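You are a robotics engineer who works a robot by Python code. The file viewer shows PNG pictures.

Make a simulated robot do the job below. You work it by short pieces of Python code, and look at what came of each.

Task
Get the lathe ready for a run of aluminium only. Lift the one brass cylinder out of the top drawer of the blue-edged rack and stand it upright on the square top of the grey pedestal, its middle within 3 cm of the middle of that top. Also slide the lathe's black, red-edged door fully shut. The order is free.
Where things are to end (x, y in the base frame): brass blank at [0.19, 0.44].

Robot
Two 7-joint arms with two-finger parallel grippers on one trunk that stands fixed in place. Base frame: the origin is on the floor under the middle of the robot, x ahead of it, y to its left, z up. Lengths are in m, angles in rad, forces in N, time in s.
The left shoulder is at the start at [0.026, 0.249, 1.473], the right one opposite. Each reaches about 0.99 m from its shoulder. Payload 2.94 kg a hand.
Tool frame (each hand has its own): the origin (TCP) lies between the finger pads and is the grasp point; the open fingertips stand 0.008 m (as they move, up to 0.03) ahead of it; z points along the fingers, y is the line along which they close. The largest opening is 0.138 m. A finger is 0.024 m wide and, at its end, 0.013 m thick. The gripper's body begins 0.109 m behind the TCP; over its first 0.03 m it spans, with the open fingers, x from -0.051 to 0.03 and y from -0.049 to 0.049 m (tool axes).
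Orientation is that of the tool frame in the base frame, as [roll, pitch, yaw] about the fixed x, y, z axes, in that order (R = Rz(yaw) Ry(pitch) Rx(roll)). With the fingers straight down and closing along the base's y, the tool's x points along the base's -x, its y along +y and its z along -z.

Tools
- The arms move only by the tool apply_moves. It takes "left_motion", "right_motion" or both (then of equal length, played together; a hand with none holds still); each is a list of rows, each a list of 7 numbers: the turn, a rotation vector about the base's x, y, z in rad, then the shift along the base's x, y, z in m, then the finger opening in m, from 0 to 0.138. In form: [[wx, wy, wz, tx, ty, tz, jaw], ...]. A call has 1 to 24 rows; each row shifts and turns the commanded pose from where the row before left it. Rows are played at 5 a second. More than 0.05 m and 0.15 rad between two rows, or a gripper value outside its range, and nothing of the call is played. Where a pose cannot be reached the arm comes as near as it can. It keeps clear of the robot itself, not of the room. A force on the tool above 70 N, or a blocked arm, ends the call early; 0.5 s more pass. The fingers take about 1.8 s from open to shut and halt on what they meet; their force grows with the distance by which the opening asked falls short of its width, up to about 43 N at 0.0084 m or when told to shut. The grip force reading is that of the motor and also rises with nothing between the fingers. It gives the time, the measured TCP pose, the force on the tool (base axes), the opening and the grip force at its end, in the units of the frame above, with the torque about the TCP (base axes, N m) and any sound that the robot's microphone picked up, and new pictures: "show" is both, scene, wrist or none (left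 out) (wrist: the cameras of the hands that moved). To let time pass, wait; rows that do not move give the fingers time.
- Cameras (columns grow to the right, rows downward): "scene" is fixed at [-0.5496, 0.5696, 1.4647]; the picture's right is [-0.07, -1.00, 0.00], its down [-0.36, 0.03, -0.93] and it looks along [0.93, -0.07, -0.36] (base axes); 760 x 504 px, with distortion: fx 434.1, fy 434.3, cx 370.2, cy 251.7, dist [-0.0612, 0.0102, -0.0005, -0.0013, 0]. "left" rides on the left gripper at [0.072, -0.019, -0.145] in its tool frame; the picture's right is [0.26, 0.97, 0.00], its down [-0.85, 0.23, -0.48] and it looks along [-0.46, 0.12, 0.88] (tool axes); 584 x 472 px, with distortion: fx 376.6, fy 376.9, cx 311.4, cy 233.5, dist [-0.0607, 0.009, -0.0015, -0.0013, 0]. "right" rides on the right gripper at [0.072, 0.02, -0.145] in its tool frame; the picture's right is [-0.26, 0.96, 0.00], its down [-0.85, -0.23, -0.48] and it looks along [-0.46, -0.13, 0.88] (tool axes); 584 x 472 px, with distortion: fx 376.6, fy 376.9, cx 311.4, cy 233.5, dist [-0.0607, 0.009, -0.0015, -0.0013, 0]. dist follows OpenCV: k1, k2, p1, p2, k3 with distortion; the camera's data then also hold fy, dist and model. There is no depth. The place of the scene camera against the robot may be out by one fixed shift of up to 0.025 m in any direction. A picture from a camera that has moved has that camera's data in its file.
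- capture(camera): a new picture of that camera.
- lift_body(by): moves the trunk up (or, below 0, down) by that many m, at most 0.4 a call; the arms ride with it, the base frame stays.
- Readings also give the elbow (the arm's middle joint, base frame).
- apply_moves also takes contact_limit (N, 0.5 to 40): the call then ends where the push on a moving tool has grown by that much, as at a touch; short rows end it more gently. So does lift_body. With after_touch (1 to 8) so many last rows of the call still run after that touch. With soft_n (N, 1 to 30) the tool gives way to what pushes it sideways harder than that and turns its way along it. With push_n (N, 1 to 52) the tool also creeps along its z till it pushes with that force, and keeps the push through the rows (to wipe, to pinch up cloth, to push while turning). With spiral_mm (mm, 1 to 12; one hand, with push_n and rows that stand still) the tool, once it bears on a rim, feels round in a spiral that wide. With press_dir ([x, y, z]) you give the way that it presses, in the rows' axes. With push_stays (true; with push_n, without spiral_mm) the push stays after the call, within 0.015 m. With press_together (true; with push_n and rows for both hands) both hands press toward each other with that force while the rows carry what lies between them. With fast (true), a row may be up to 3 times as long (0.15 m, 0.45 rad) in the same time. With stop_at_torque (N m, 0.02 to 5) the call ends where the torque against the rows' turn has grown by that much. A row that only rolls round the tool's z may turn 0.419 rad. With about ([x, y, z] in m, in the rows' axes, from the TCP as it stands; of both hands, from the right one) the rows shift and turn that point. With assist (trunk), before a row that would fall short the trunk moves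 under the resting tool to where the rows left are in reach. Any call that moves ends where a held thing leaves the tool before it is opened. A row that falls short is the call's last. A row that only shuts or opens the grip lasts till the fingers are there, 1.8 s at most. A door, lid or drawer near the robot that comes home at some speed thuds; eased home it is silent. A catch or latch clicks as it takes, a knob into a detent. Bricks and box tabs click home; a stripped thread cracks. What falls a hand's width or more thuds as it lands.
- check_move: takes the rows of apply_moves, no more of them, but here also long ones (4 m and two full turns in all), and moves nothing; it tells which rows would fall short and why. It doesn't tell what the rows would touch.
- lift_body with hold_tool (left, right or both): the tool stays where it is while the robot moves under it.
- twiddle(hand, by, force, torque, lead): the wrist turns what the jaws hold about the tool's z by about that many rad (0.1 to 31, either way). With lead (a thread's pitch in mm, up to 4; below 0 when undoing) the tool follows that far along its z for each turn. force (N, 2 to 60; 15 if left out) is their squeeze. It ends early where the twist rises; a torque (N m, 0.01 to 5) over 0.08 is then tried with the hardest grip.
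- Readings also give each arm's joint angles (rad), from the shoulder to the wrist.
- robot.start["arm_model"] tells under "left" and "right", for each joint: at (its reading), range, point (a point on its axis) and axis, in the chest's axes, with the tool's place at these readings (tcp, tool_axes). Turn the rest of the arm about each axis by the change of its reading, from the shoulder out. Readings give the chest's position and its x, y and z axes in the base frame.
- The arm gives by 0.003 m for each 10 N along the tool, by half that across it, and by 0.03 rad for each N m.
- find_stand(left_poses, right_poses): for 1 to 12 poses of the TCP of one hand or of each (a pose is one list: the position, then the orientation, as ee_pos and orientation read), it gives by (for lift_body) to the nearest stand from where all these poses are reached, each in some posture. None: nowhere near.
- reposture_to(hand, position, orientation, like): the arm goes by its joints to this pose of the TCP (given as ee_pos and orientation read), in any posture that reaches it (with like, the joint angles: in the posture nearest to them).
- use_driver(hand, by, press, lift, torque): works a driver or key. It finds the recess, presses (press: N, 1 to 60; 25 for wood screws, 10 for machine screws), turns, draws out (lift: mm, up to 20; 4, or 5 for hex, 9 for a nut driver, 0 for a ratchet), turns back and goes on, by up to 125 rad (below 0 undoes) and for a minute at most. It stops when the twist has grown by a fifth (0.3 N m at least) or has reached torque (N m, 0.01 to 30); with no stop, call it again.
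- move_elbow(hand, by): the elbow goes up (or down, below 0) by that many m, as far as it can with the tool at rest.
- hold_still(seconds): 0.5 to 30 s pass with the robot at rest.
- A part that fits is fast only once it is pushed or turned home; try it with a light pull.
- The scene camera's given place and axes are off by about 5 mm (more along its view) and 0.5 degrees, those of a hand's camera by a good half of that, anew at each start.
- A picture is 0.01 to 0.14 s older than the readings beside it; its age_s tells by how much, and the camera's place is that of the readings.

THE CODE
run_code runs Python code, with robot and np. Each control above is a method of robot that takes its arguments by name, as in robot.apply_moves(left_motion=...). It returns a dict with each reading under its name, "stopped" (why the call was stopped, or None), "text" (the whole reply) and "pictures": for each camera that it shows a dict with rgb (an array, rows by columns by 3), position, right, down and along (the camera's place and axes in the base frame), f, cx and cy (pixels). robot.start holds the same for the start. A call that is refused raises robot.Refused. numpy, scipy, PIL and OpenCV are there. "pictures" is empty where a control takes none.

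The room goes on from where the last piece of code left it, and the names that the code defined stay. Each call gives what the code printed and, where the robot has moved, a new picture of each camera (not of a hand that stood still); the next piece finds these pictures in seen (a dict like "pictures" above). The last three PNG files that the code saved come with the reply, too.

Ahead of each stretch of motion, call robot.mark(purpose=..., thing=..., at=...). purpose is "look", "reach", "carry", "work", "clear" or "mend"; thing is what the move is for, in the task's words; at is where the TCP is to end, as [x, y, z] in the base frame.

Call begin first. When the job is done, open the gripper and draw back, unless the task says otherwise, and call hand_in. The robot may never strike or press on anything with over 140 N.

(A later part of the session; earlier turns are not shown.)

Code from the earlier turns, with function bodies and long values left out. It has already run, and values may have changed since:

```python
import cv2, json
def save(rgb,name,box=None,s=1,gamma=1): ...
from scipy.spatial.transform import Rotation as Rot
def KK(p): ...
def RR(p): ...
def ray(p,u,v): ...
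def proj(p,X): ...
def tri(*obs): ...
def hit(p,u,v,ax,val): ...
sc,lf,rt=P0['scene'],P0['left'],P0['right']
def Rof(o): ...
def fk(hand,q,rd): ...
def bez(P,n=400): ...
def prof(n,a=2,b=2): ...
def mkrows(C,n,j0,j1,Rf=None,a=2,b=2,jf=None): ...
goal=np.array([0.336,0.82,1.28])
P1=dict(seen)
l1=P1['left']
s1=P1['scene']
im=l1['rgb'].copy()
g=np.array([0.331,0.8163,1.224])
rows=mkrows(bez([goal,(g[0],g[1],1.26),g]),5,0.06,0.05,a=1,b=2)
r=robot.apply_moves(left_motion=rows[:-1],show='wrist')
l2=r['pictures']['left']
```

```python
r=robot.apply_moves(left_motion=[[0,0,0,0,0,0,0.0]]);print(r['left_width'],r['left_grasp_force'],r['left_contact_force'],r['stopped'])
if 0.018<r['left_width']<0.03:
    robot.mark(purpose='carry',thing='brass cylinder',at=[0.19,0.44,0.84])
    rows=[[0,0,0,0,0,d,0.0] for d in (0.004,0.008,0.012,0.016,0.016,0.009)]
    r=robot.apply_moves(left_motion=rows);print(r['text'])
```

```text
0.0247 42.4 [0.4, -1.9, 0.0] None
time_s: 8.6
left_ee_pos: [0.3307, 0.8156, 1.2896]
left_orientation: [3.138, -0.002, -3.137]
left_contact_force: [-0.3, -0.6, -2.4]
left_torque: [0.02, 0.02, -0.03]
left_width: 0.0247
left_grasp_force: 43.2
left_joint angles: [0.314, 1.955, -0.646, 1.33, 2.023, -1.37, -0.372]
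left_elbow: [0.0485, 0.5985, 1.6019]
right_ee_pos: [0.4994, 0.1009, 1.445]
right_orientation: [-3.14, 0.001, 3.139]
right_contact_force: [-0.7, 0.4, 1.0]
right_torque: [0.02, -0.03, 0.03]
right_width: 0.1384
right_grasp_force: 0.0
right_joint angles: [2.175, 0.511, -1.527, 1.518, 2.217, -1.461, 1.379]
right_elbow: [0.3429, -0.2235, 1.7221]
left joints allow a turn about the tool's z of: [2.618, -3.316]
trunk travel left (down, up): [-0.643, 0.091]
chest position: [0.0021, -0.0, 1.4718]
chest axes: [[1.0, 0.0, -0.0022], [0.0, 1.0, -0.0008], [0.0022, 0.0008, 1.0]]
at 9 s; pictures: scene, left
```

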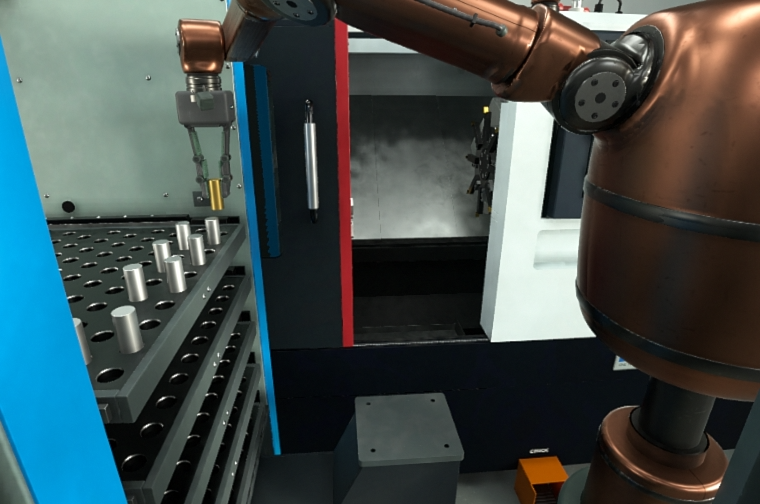

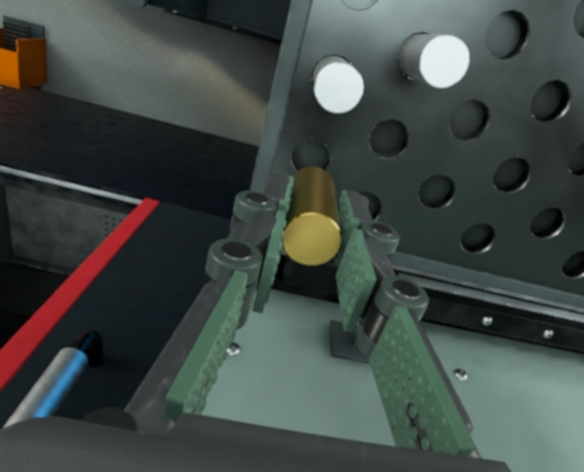

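```python
s3=seen['scene']
print(hit(s3,214.5,179.5,0,0.336),hit(s3,217,209,0,0.336))
c=g+[0,0,0.065];g2=np.array([0.189,0.44,0.89])
rows=mkrows(bez([c,(0.31,0.60,1.30),(0.189,0.44,1.17),g2]),17,0,0)
print(robot.check_move(left_motion=rows)['text'])
r=robot.apply_moves(left_motion=rows);print(r['text'])
```

```text
[0.336  0.8208 1.2904] [0.336  0.8231 1.2288]
max step 0.04312425093550408 0.0
left hand would fall short: row 10 (row 10: joint 2, 4 at its end (1 is at the shoulder); short by 0.022 m and 0.0 rad; another posture of the arm reaches the last pose; with assist the robot looks for a place from which the rows are in reach)
time_s: 11.8
left_ee_pos: [0.2338, 0.5096, 1.1529]
left_orientation: [-3.132, -0.007, 3.14]
left_contact_force: [0.6, 0.9, -2.9]
left_torque: [0.01, 0.03, 0.02]
left_width: 0.0247
left_grasp_force: 42.8
left_joint angles: [-0.398, 2.559, -0.599, 2.506, 1.606, -0.199, 0.635]
left_elbow: [0.1226, 0.4778, 1.7504]
left hand out of reach, approached as far as the arm can: row 10 (row 10: joint 2, 4 at its end (1 is at the shoulder); short by 0.023 m and 0.0 rad)
right_ee_pos: [0.4994, 0.1008, 1.445]
right_orientation: [-3.14, 0.001, 3.139]
right_contact_force: [-0.7, -0.2, -0.2]
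right_torque: [-0.02, -0.02, -0.01]
right_width: 0.1384
right_grasp_force: 0.1
right_joint angles: [2.175, 0.511, -1.529, 1.52, 2.215, -1.459, 1.379]
right_elbow: [0.3429, -0.2235, 1.7221]
left joints allow a turn about the tool's z of: [3.665, -2.269]
trunk travel left (down, up): [-0.643, 0.091]
chest position: [0.0021, -0.0001, 1.4723]
chest axes: [[1.0, -0.0001, -0.0022], [0.0001, 1.0, -0.0007], [0.0022, 0.0007, 1.0]]
at 12 s; pictures: scene, left
```

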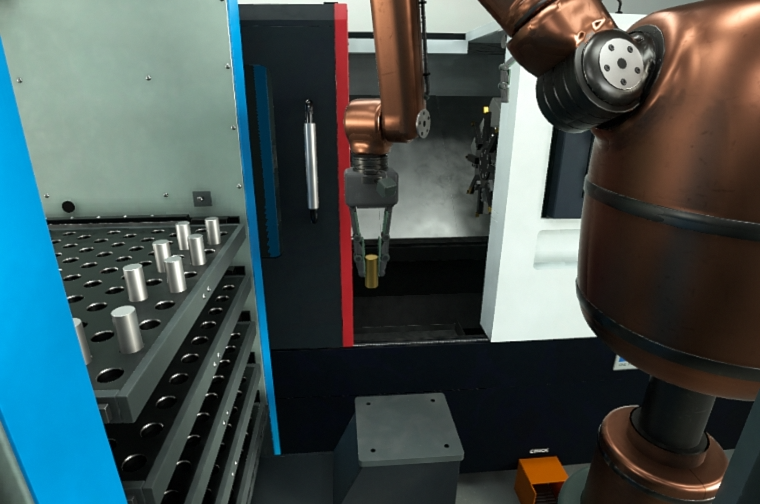

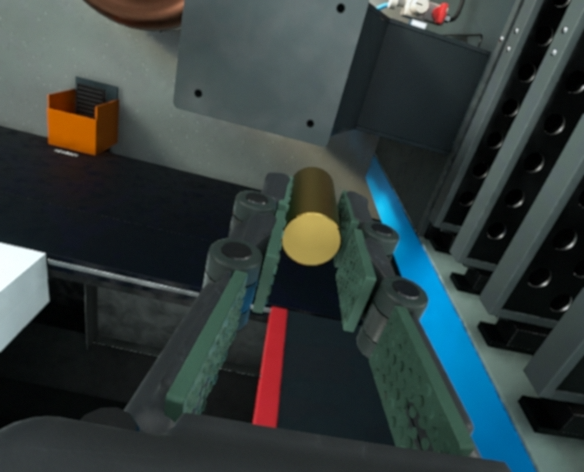

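```python
l4=seen['left'];s4=seen['scene'];r4=r
# scene camera shift from the held brass
print('brass top scene',hit(s4,371.5,256.5,0,0.235),'true',np.array(r['left_ee_pos'])+[0.001,0,0.007])
print('brass top scene',hit(s3,214.5,179.5,0,0.332),'true',np.array([0.3317,0.8156,1.2966]))
sc2=dict(sc);sc2['position']=sc['position']+np.array([0,-0.004,0.006])
H=[]
for a,b in [((368.5,403.7),(310.5,123.5)),((432.8,400.5),(198.5,93.5)),((373,450.4),(340.5,8))]:
    print(tri((sc,*a),(l4,*b)),tri((sc2,*a),(l4,*b)));H.append(tri((sc2,*a),(l4,*b))[0])
print('centre',(H[1]+H[2])/2)
c=np.array(r['left_ee_pos'])
for name,P in dict(straight=[c,g2],down=[c,(c[0],c[1],1.0),g2],out=[c,(0.25,0.53,1.05),(0.22,0.48,0.94),g2],out2=[c,(0.28,0.55,1.05),(0.24,0.50,0.92),g2]).items():
    rows=mkrows(bez(P),9,0,0);print(name,robot.check_move(left_motion=rows)['text'])
```

```text
brass top scene [0.235  0.5101 1.1542] true [0.2348 0.5096 1.1599]
brass top scene [0.332  0.8197 1.2912] true [0.3317 0.8156 1.2966]
(array([0.2675, 0.5159, 0.7695]), [0.0017, 0.0017]) (array([0.2657, 0.5138, 0.7774]), [0.0035, 0.0035])
(array([0.2682, 0.361 , 0.7679]), [0.0004, 0.0004]) (array([0.2668, 0.3599, 0.7746]), [0.0031, 0.0031])
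(array([0.1225, 0.5158, 0.7718]), [0.001, 0.001]) (array([0.1227, 0.5137, 0.7779]), [0.0029, 0.0029])
centre [0.1948 0.4368 0.7762]
max step 0.03937460333457493 0.0
straight every row is in reach
max step 0.04008130893174159 0.0
down every row is in reach
max step 0.040968956623331984 0.0
out every row is in reach
max step 0.044025293908350575 0.0
out2 every row is in reach
at 12 s; pictures: scene
```

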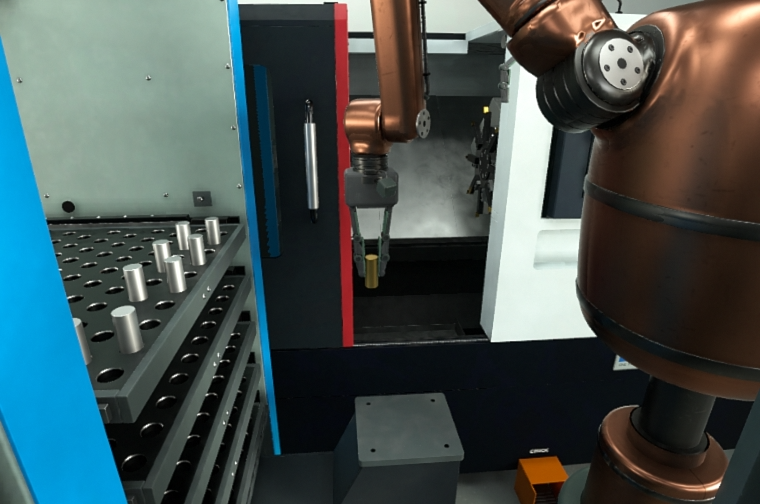

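```python
def go(rows,**k):
    t=robot.check_move(left_motion=rows)['text']
    if 'every row is in reach' not in t:
        print('NOT RUN',t);return None
    r=robot.apply_moves(left_motion=rows,**k);print(r['text']);return r
Rd=Rof([np.pi,0,np.pi])
w=(Rd*Rof(r4['left_orientation']).inv()).as_rotvec()
g2=np.array([0.191,0.439,0.862])
rows=mkrows(bez([c,(0.215,0.48,1.02),(g2[0],g2[1],0.94),g2]),9,0,0,Rf=lambda s:Rot.from_rotvec(w*s))
robot.mark(purpose='carry',thing='brass cylinder',at=[0.191,0.439,0.832])
r=go(rows)
```

```text
max step 0.043343681899875086 0.0017109980282333558
time_s: 14.6
left_ee_pos: [0.1919, 0.4377, 0.8631]
left_orientation: [3.141, 0.003, 3.138]
left_contact_force: [0.3, -0.2, -2.4]
left_torque: [-0.02, 0.01, 0.02]
left_width: 0.0247
left_grasp_force: 43.0
left_joint angles: [-0.326, 1.255, -0.785, 2.136, 0.545, -0.956, 0.899]
left_elbow: [-0.0422, 0.5966, 1.3411]
right_ee_pos: [0.4993, 0.1007, 1.445]
right_orientation: [-3.14, 0.001, 3.139]
right_contact_force: [0.0, -0.2, -0.2]
right_torque: [0.0, -0.01, -0.01]
right_width: 0.1384
right_grasp_force: 0.0
right_joint angles: [2.175, 0.511, -1.529, 1.52, 2.215, -1.461, 1.379]
right_elbow: [0.3429, -0.2235, 1.7221]
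left joints allow a turn about the tool's z of: [5.061, -3.316]
trunk travel left (down, up): [-0.643, 0.091]
chest position: [0.002, -0.0003, 1.4719]
chest axes: [[1.0, 0.0, -0.0021], [0.0, 1.0, -0.0005], [0.0021, 0.0005, 1.0]]
at 15 s; pictures: scene, left
```

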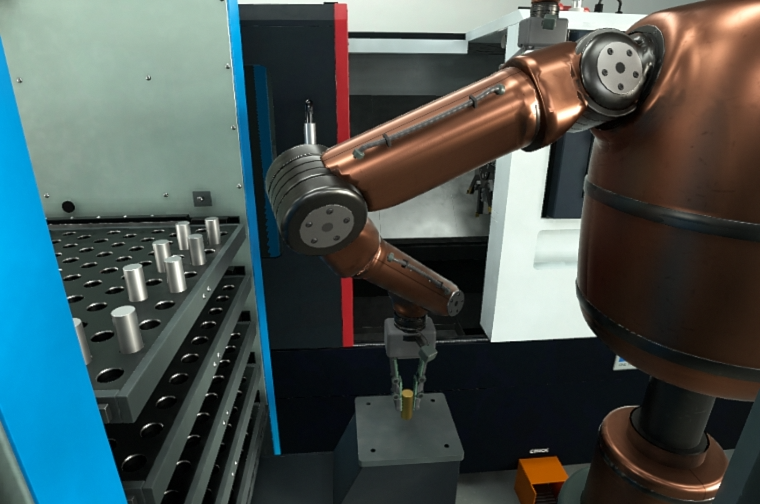

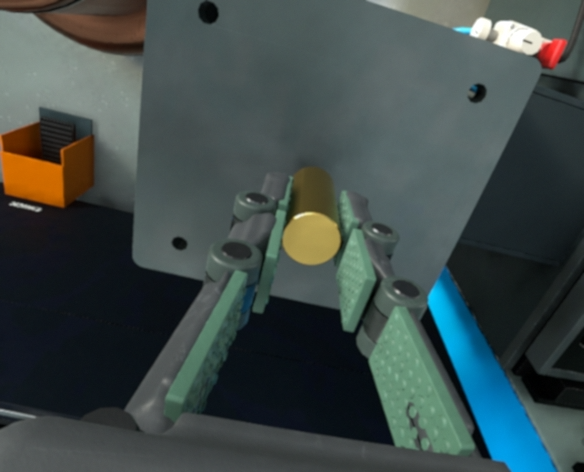

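```python
l5=seen['left']
a=tri((l4,198.5,93.5),(l5,179.5,243.5));b=tri((l4,340.5,8),(l5,477,93));print(a,b)
mid=(a[0]+b[0])/2;print(mid)
if np.linalg.norm(mid[:2]-np.array(r['left_ee_pos'][:2]))<0.01:
    r=go([[0,0,0,0,0,-0.005,0.0]]*4+[[0,0,0,0,0,-0.0025,0.0]]*10,contact_limit=3.5)
```

```text
(array([0.2637, 0.3662, 0.7903]), [0.0008, 0.0008]) (array([0.1238, 0.5161, 0.7888]), [0.0, 0.0])
[0.1938 0.4411 0.7896]
time_s: 16.4
left_ee_pos: [0.1903, 0.4402, 0.8417]
left_orientation: [3.141, 0.002, 3.138]
left_contact_force: [0.2, -0.7, -1.4]
left_torque: [0.04, -0.03, -0.01]
left_width: 0.0247
left_grasp_force: 42.6
left_joint angles: [-0.311, 1.211, -0.803, 2.072, 0.536, -0.937, 0.874]
left_elbow: [-0.0394, 0.5909, 1.325]
right_ee_pos: [0.4994, 0.1008, 1.4449]
right_orientation: [-3.14, 0.001, 3.139]
right_contact_force: [0.1, -0.2, 0.6]
right_torque: [-0.01, -0.01, -0.01]
right_width: 0.1384
right_grasp_force: 0.1
right_joint angles: [2.175, 0.511, -1.529, 1.52, 2.215, -1.461, 1.379]
right_elbow: [0.3429, -0.2235, 1.7221]
left joints allow a turn about the tool's z of: [5.236, -3.316]
trunk travel left (down, up): [-0.643, 0.091]
chest position: [0.0021, -0.0001, 1.4719]
chest axes: [[1.0, 0.0, -0.0022], [0.0, 1.0, -0.0007], [0.0022, 0.0007, 1.0]]
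stopped in row 7 (left hand): the force on the tool changed by as much as was asked; the commanded pose now lies on the row's line, as far along as the tool got
at 16 s; pictures: scene, left
```

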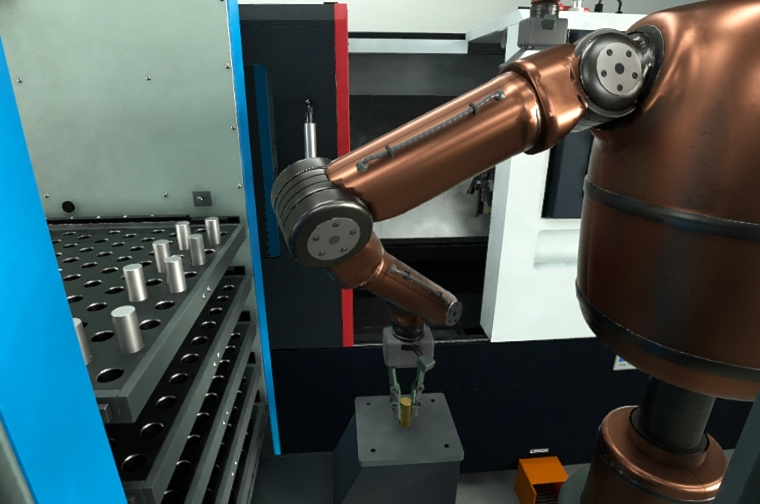

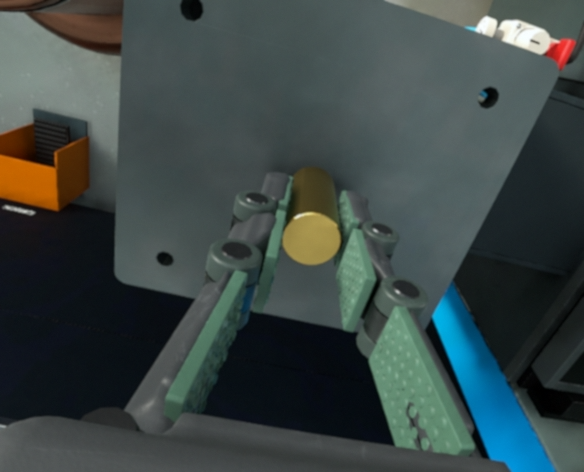

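```python
c=np.array([0.1905,0.44,0.8417])
rel=[[0,0,0,0,0,0,0.06]]+[[0,0,0,0,0,d,0.06] for d in (0.012,0.025,0.03)]
c1=c+[0,0,0.067];pre=np.array([0.52,0.636,1.23])
def sm(s): return s
reach=mkrows(bez([c1,(0.21,0.45,1.0),(0.40,0.62,1.19),pre]),16,0.06,0.075,Rf=lambda s:Rot.from_rotvec([0,-np.pi/2*s,0]),a=0,b=2)
rest=[[0,0,0,0.068,0,0,0.06],[0,0,0,0,-0.25,0,0.03],[0,0,0,0,-0.25,0,0.03],[0,0,0,-0.08,0,0,0.07]]
print(robot.check_move(left_motion=rel+reach+rest)['text'])
```

```text
max step 0.03414725089903791 0.10471975511965995
every row is in reach
at 16 s; pictures: scene
```

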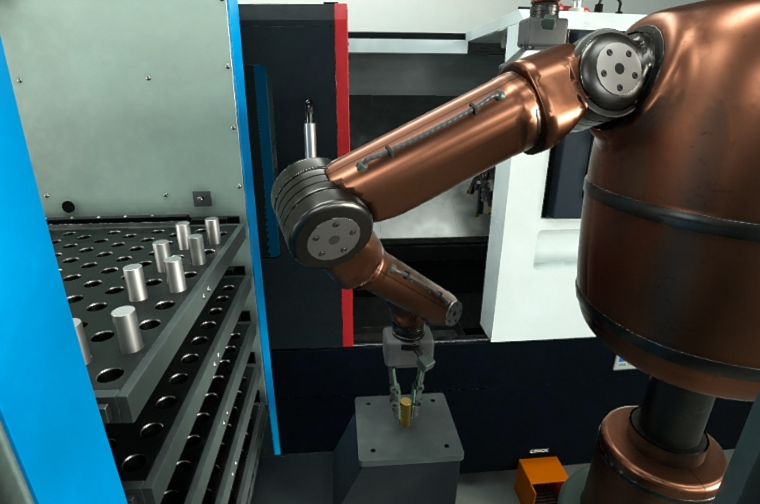

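```python
robot.mark(purpose='clear',thing='brass cylinder',at=c1.tolist())
r=robot.apply_moves(left_motion=rel,show='wrist');print(r['left_ee_pos'],r['left_width'],r['left_contact_force'],r['stopped'])
l6=r['pictures']['left'];save(l6['rgb'],'a.png')
if r['stopped'] is None:
    robot.mark(purpose='reach',thing="lathe's door handle",at=[0.588,0.638,1.23])
    r=go(reach)
```

```text
[0.1901, 0.4408, 0.9066] 0.06 [-0.2, -0.3, -0.7] None
time_s: 22.1
left_ee_pos: [0.5193, 0.6374, 1.2278]
left_orientation: [-0.687, 1.57, -0.683]
left_contact_force: [-0.9, 0.5, -0.6]
left_torque: [0.03, 0.01, 0.04]
left_width: 0.073
left_grasp_force: 0.0
left_joint angles: [-0.36, 0.824, 0.199, 1.71, -0.049, 0.171, 0.906]
left_elbow: [-0.0712, 0.5267, 1.2327]
right_ee_pos: [0.4991, 0.1005, 1.4452]
right_orientation: [3.141, 0.001, 3.139]
right_contact_force: [-0.1, 0.3, -0.1]
right_torque: [0.0, -0.03, 0.04]
right_width: 0.1384
right_grasp_force: 0.0
right_joint angles: [2.175, 0.511, -1.527, 1.52, 2.215, -1.461, 1.379]
right_elbow: [0.3452, -0.2217, 1.721]
left joints allow a turn about the tool's z of: [4.712, -3.665]
trunk travel left (down, up): [-0.643, 0.091]
chest position: [0.0018, -0.0004, 1.472]
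chest axes: [[1.0, 0.0, -0.002], [0.0, 1.0, -0.0004], [0.002, 0.0004, 1.0]]
at 22 s; pictures: scene, left, a.png
```

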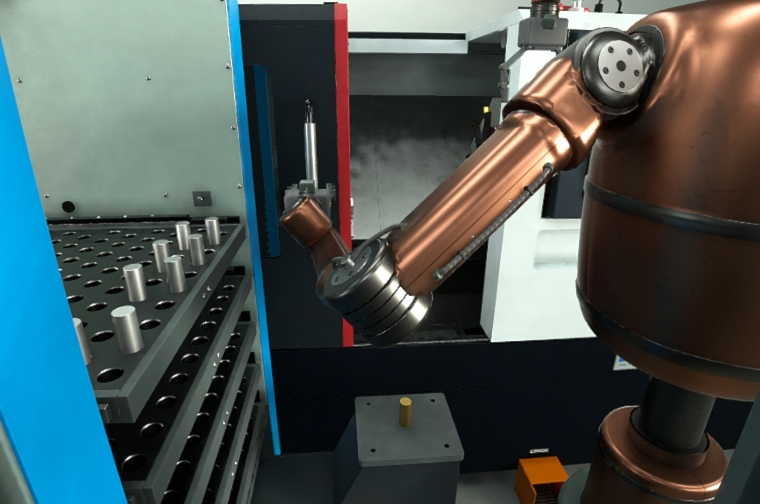

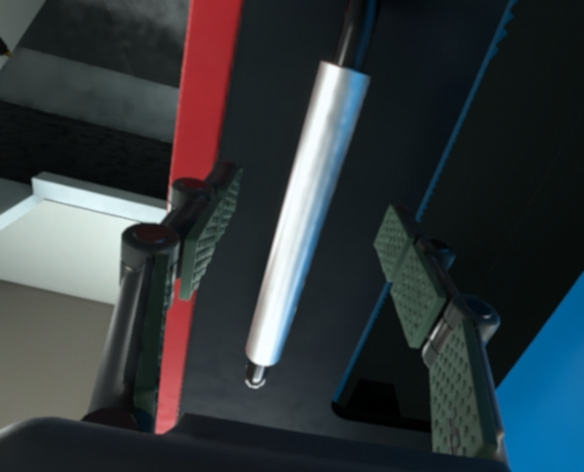

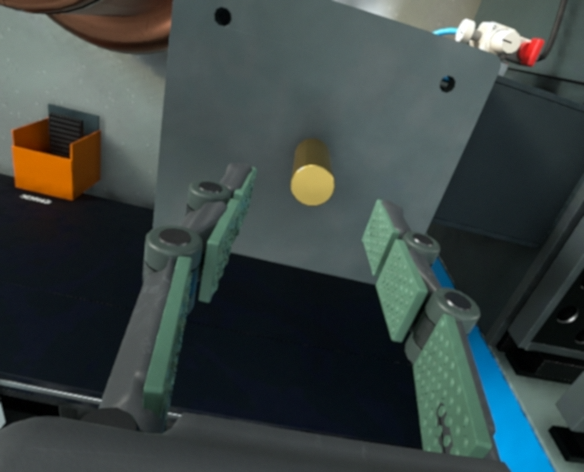

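```python
l7=seen['left'];print(l7['position'])
hb=tri((l7,345,68),(lf,323,274),(l1,62,361));ht=tri((l7,263,360),(lf,332,437));print(hb,ht)
print(tri((l7,345,68),(sc2,313.5,208),(l1,62,361)),tri((l7,263,360),(sc2,310,123)))
print('dia',np.linalg.norm(hit(l7,320,61,0,hb[0][0])-hit(l7,370,75,0,hb[0][0])))
print('mid',hit(l7,300,230,0,0.6))
print('red edge',hit(l7,188,0,0,0.66),hit(l7,242,0,0,0.66))
print('white corner',tri((lf,84,126),(rt,322,138),(l4,46,252)), 'white inner',tri((l4,49,302),(sc2,480,322)))
print('red',tri((l4,272,307),(lf,271,175),(l1,143,197)))
rows=[[0,0,0,0.035,0,0,0.06],[0,0,0,0.035,0,0,0.06]]+[[0,0,0,0,-0.025,0,0.03]]*20+[[0,0,0,-0.04,0,0,0.07]]*2
print(robot.check_move(left_motion=rows)['text'])
```

```text
[0.3752 0.6167 1.1551]
(array([0.5955, 0.6385, 1.168 ]), [0.0012, 0.0036, 0.0036]) (array([0.5918, 0.6394, 1.3907]), [0.0018, 0.0018])
(array([0.6005, 0.638 , 1.1656]), [0.0028, 0.0043, 0.0023]) (array([0.5865, 0.6376, 1.3856]), [0.0029, 0.0029])
dia 0.028314699233472365
mid [0.6    0.6413 1.2724]
red edge [0.66   0.5342 1.1577] [0.66   0.5686 1.1487]
white corner (array([0.653 , 0.0855, 0.6887]), [0.0016, 0.0025, 0.0019]) white inner (array([0.8054, 0.0639, 0.6633]), [0.0014, 0.0014])
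red (array([0.6538, 0.5376, 0.6974]), [0.0018, 0.002, 0.0008])
every row is in reach
at 22 s; pictures: scene
```

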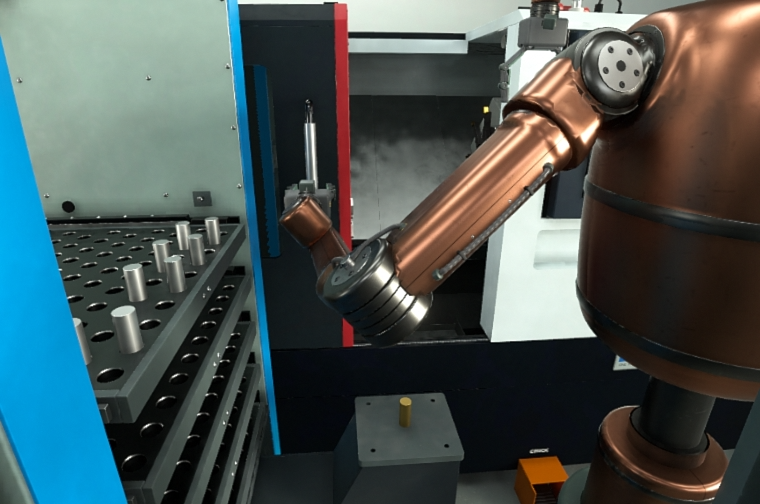

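```python
c=np.array(r['left_ee_pos']);gh=np.array([0.586,0.6395,c[2]])
rows=mkrows(bez([c,gh]),5,0.075,0.055,a=1,b=2)+[[0,0,0,0,0,0,0.0]]
r=go(rows)
```

```text
max step 0.01906658579498574 0.0
time_s: 24.6
left_ee_pos: [0.5863, 0.6397, 1.2288]
left_orientation: [-0.735, 1.568, -0.734]
left_contact_force: [1.0, 1.5, -0.2]
left_torque: [-0.15, 0.02, -0.09]
left_width: 0.0282
left_grasp_force: 42.8
left_joint angles: [-0.175, 0.855, 0.103, 1.574, -0.028, 0.147, 0.894]
left_elbow: [-0.0085, 0.5338, 1.2299]
right_ee_pos: [0.4992, 0.1006, 1.445]
right_orientation: [3.141, 0.001, 3.139]
right_contact_force: [0.7, -0.3, -0.6]
right_torque: [-0.03, 0.01, 0.0]
right_width: 0.1384
right_grasp_force: 0.0
right_joint angles: [2.175, 0.511, -1.527, 1.52, 2.215, -1.461, 1.379]
right_elbow: [0.3452, -0.2217, 1.721]
left joints allow a turn about the tool's z of: [4.712, -5.236]
trunk travel left (down, up): [-0.643, 0.091]
chest position: [0.0019, -0.0004, 1.472]
chest axes: [[1.0, 0.0001, -0.002], [-0.0001, 1.0, -0.0005], [0.002, 0.0005, 1.0]]
at 25 s; pictures: scene, left
```

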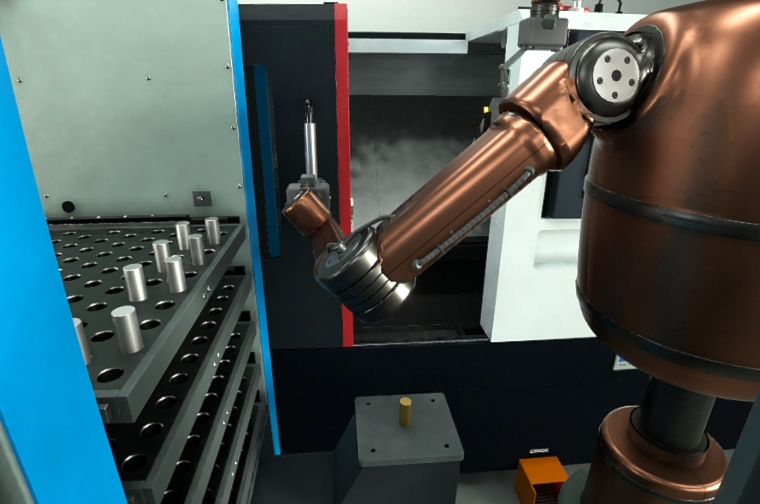

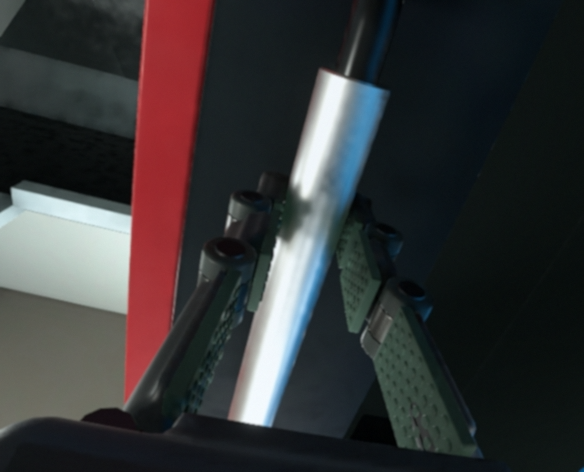

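```python
robot.mark(purpose='work',thing="lathe's door",at=[0.586,0.187,1.229])
rows=mkrows(bez([gh,gh+[0,-0.42,0]]),24,0,0,a=4,b=4)
r=go(rows,show='both')
```

```text
max step 0.02100000000000002 0.0
time_s: 29.8
left_ee_pos: [0.5858, 0.2266, 1.2287]
left_orientation: [2.795, 1.57, 2.816]
left_contact_force: [0.0, 13.5, 1.0]
left_torque: [0.14, -0.47, 0.29]
left_width: 0.0282
left_grasp_force: 42.9
left_joint angles: [-0.103, 0.079, -0.314, 2.044, -0.731, -0.478, 0.717]
left_elbow: [0.0089, 0.2677, 1.097]
right_ee_pos: [0.5002, 0.1031, 1.4452]
right_orientation: [-3.14, 0.001, 3.139]
right_contact_force: [-0.1, 0.4, 0.5]
right_torque: [0.02, 0.06, 0.0]
right_width: 0.1384
right_grasp_force: 0.1
right_joint angles: [2.173, 0.511, -1.527, 1.52, 2.215, -1.459, 1.381]
right_elbow: [0.3451, -0.2212, 1.7223]
left joints allow a turn about the tool's z of: [5.585, -0.524]
trunk travel left (down, up): [-0.643, 0.091]
chest position: [0.001, 0.003, 1.4737]
chest axes: [[1.0, 0.0001, -0.002], [-0.0001, 1.0, -0.0016], [0.002, 0.0016, 1.0]]
at 30 s; pictures: scene, left
```

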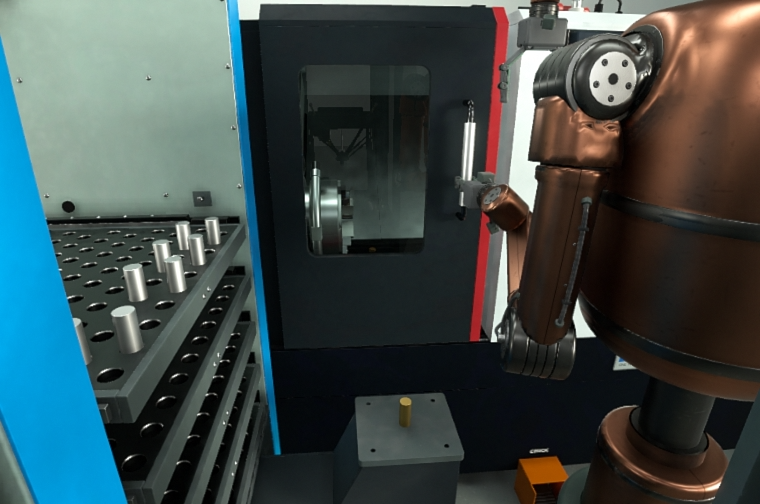

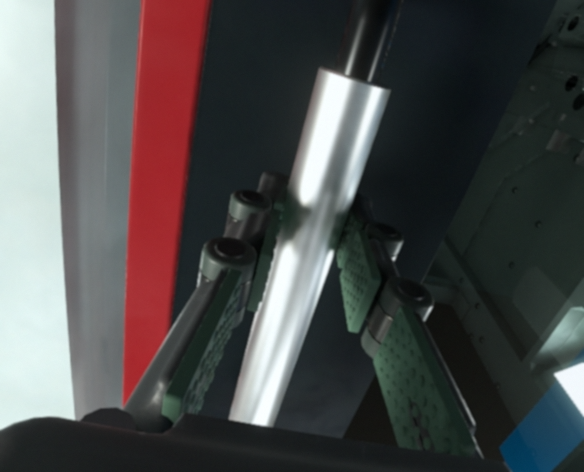

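```python
l8=seen['left']
print(hit(l8,58,150,0,0.654),hit(l8,133,150,0,0.654))
r=go([[0,0,0,0,-0.005,0,0.0]]*7+[[0,0,0,0,-0.003,0,0.0]]*11,contact_limit=20,show='both')
```

```text
[0.654  0.0812 1.2508] [0.654  0.1239 1.2401]
time_s: 32.9
left_ee_pos: [0.5867, 0.1901, 1.2289]
left_orientation: [0.868, 1.57, 0.898]
left_contact_force: [0.2, 7.8, 0.4]
left_torque: [0.01, -0.01, 0.03]
left_width: 0.0282
left_grasp_force: 42.6
left_joint angles: [-0.103, -0.014, -0.353, 2.014, -0.829, -0.478, 0.721]
left_elbow: [0.0065, 0.2317, 1.0964]
right_ee_pos: [0.501, 0.1026, 1.4444]
right_orientation: [-3.14, 0.001, 3.138]
right_contact_force: [-0.6, 0.6, 0.4]
right_torque: [-0.03, 0.01, -0.01]
right_width: 0.1384
right_grasp_force: 0.1
right_joint angles: [2.173, 0.513, -1.527, 1.52, 2.215, -1.461, 1.381]
right_elbow: [0.3462, -0.2227, 1.7213]
left joints allow a turn about the tool's z of: [5.585, -0.175]
trunk travel left (down, up): [-0.643, 0.091]
chest position: [0.0016, 0.0028, 1.4725]
chest axes: [[1.0, -0.0012, -0.0021], [0.0012, 1.0, -0.0017], [0.0021, 0.0017, 1.0]]
heard: click
stopped in row 13 (left hand): the force on the tool changed by as much as was asked; the commanded pose now lies on the row's line, as far along as the tool got
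at 33 s; pictures: scene, left
```

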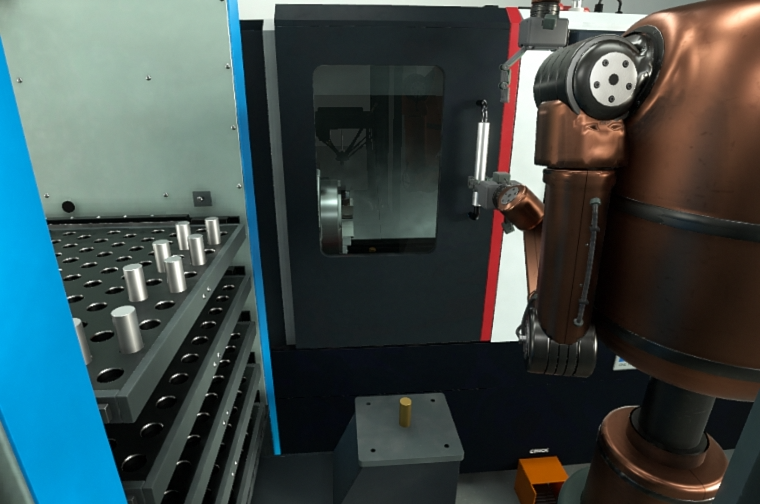

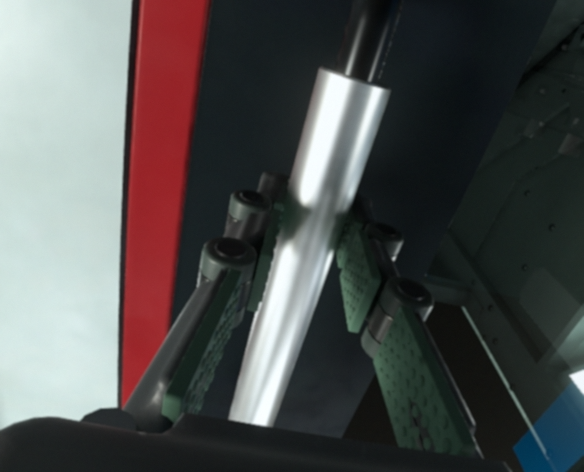

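```python
l9=seen['left'];s9=seen['scene']
print(l9['rgb'][150,118:138].tolist())
print(hit(l9,124.5,150,0,0.654),hit(l9,129.5,150,0,0.654))
rr=robot.capture(camera='right')['pictures']['right']
save(l9['rgb'],'a.png',(80,60,240,240),5,0.6)
save(rr['rgb'],'b.png',None,2,0.7)
save(s9['rgb'],'c.png',(440,0,560,360),3,0.8)
```

```text
[[193, 210, 206], [191, 209, 204], [194, 211, 206], [193, 208, 204], [179, 193, 190], [136, 146, 144], [81, 86, 85], [41, 42, 42], [35, 31, 33], [36, 28, 31], [42, 27, 29], [60, 27, 28], [98, 37, 38], [137, 50, 52], [158, 56, 59], [165, 57, 60], [160, 51, 55], [154, 44, 48], [153, 42, 46], [153, 42, 45]]
[0.654  0.0835 1.2417] [0.654  0.0863 1.241 ]
at 33 s; pictures: a.png, b.png, c.png
```

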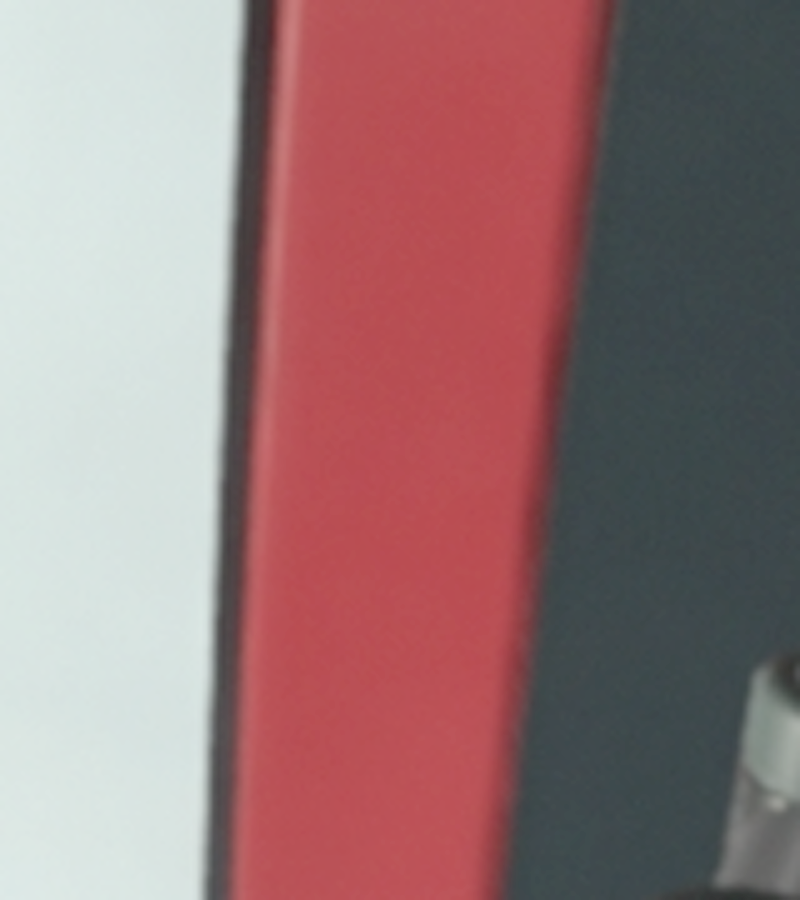

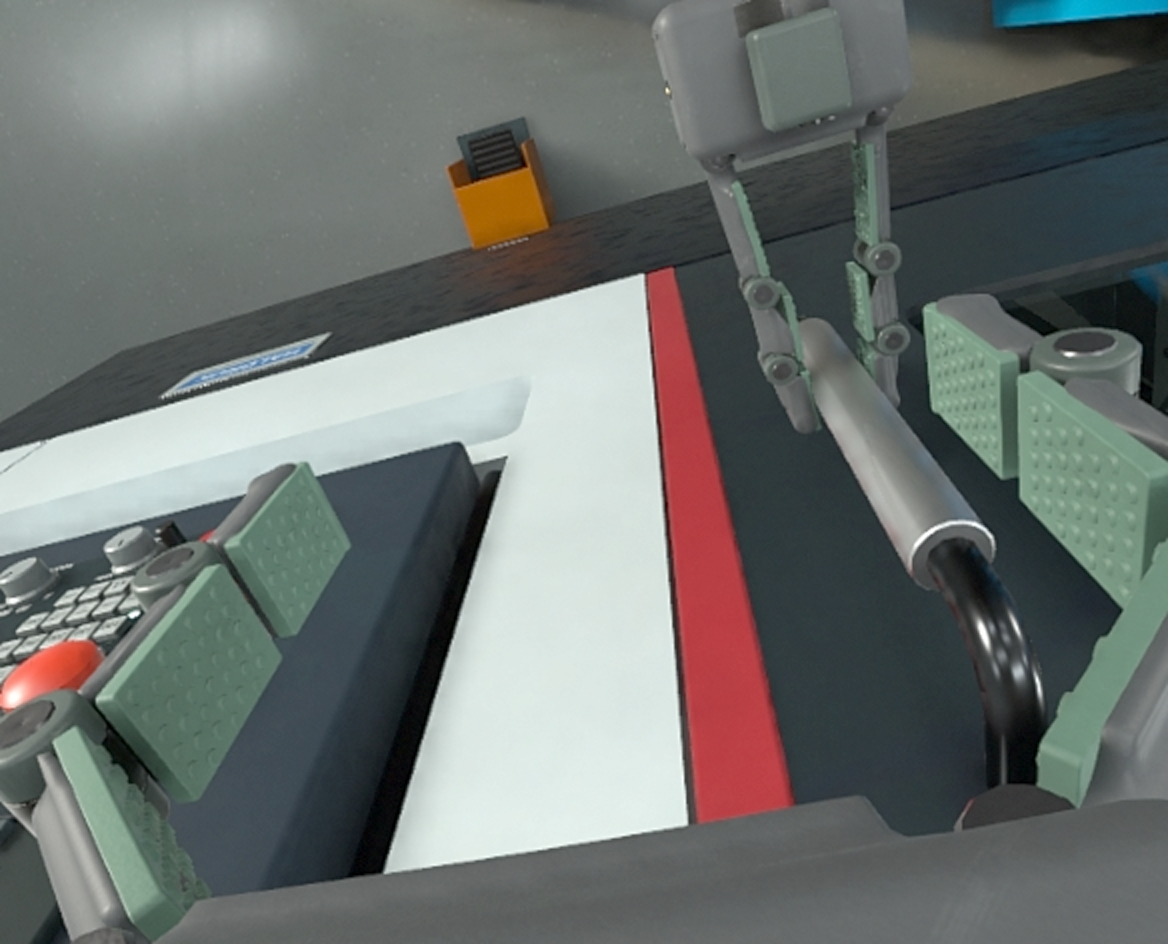

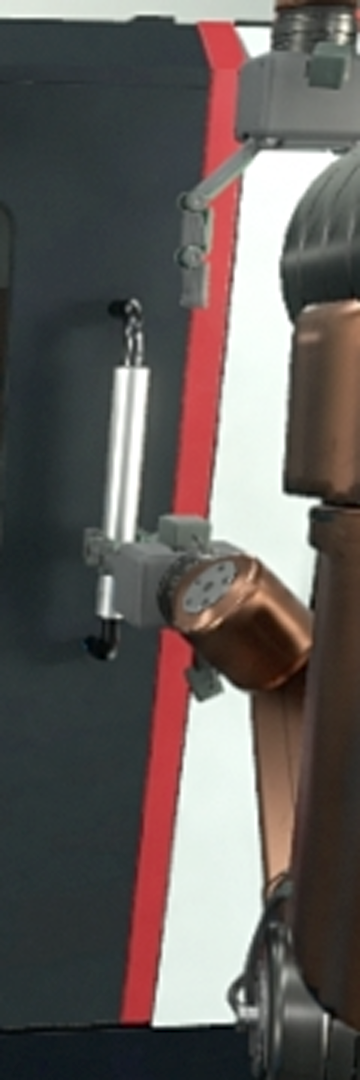

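```python
c=np.array(r['left_ee_pos']);e=c+[-0.11,0.06,0]
rows=[[0,0,0,0,0,0,0.075]]+mkrows(bez([c,c+[-0.07,0.003,0],c+[-0.10,0.005,0],e]),7,0.075,0.09)
robot.mark(purpose='clear',thing="lathe's door",at=e.tolist())
r=go(rows)
rr=robot.capture(camera='right')['pictures']['right'];save(rr['rgb'],'b.png',None,2,0.7)
```

```text
max step 0.028105582108058677 0.0
time_s: 36.8
left_ee_pos: [0.4764, 0.2449, 1.2317]
left_orientation: [-0.244, 1.565, -0.245]
left_contact_force: [0.8, 0.4, -0.3]
left_torque: [-0.01, 0.0, -0.02]
left_width: 0.0906
left_grasp_force: 0.1
left_joint angles: [-0.417, 0.141, -0.356, 2.283, -0.777, -0.379, 0.75]
left_elbow: [-0.1122, 0.283, 1.119]
right_ee_pos: [0.501, 0.1009, 1.446]
right_orientation: [3.141, 0.001, 3.139]
right_contact_force: [0.6, 0.1, 0.2]
right_torque: [0.03, 0.0, -0.02]
right_width: 0.1384
right_grasp_force: 0.0
right_joint angles: [2.173, 0.513, -1.525, 1.52, 2.213, -1.461, 1.381]
right_elbow: [0.3462, -0.2227, 1.7213]
left joints allow a turn about the tool's z of: [4.887, -0.873]
trunk travel left (down, up): [-0.643, 0.091]
chest position: [0.0011, -0.0009, 1.4716]
chest axes: [[1.0, 0.0, -0.002], [0.0, 1.0, -0.0001], [0.002, 0.0001, 1.0]]
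at 37 s; pictures: scene, left, b.png
```

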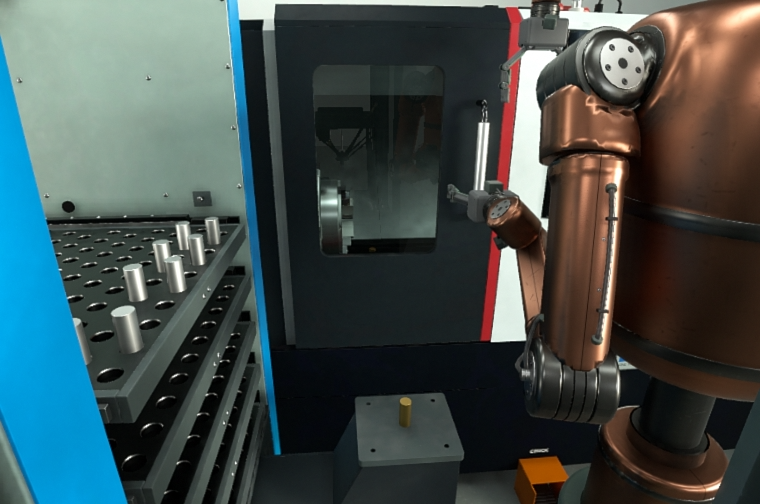

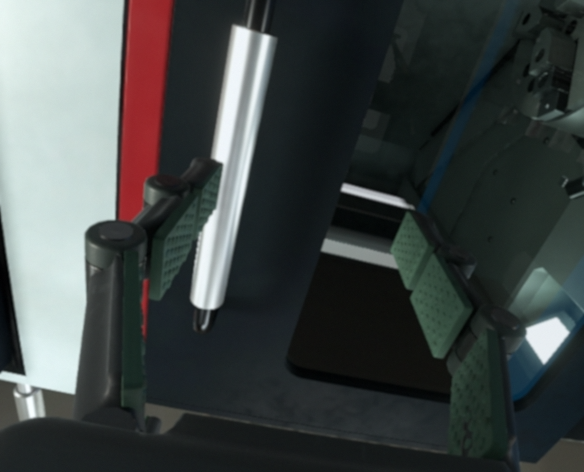

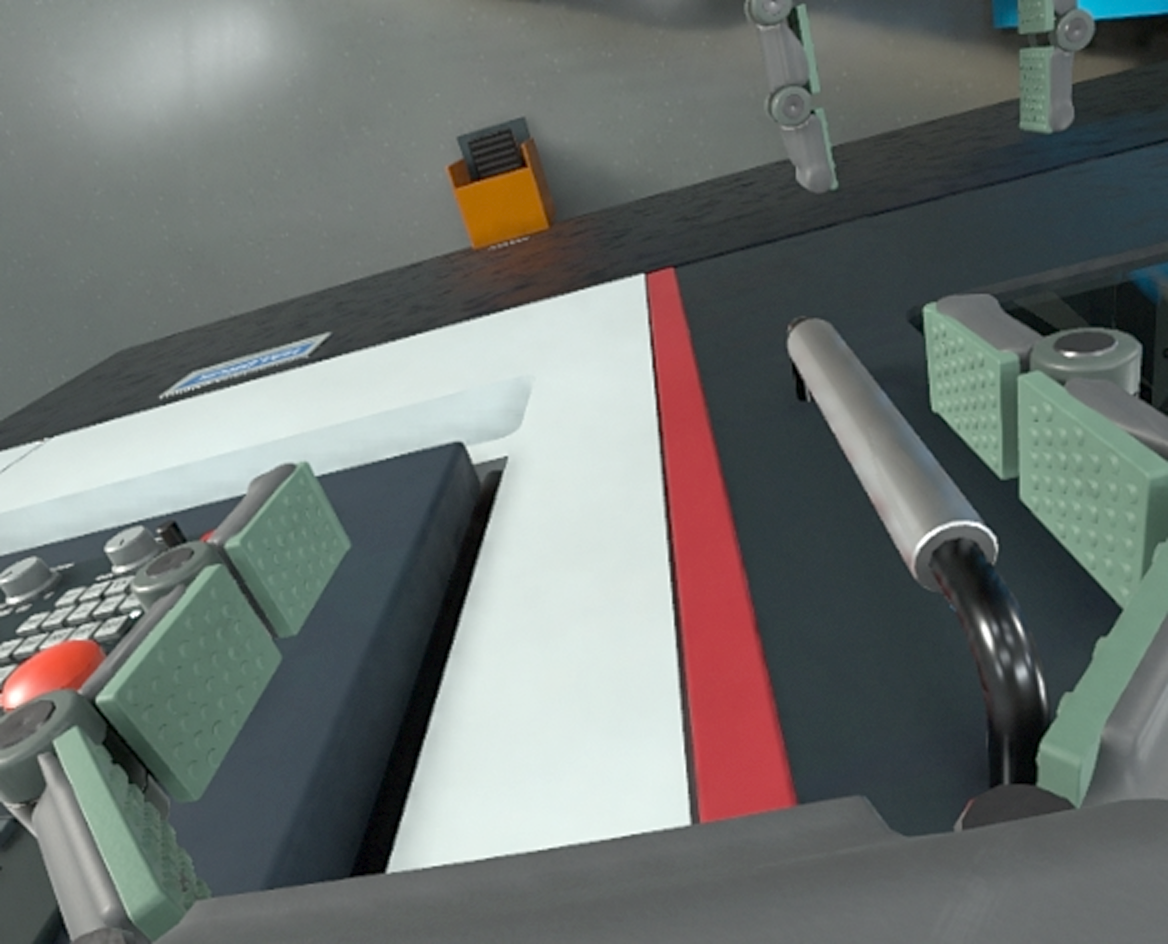

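Request:
hand_in()

```text
Handed in.
```

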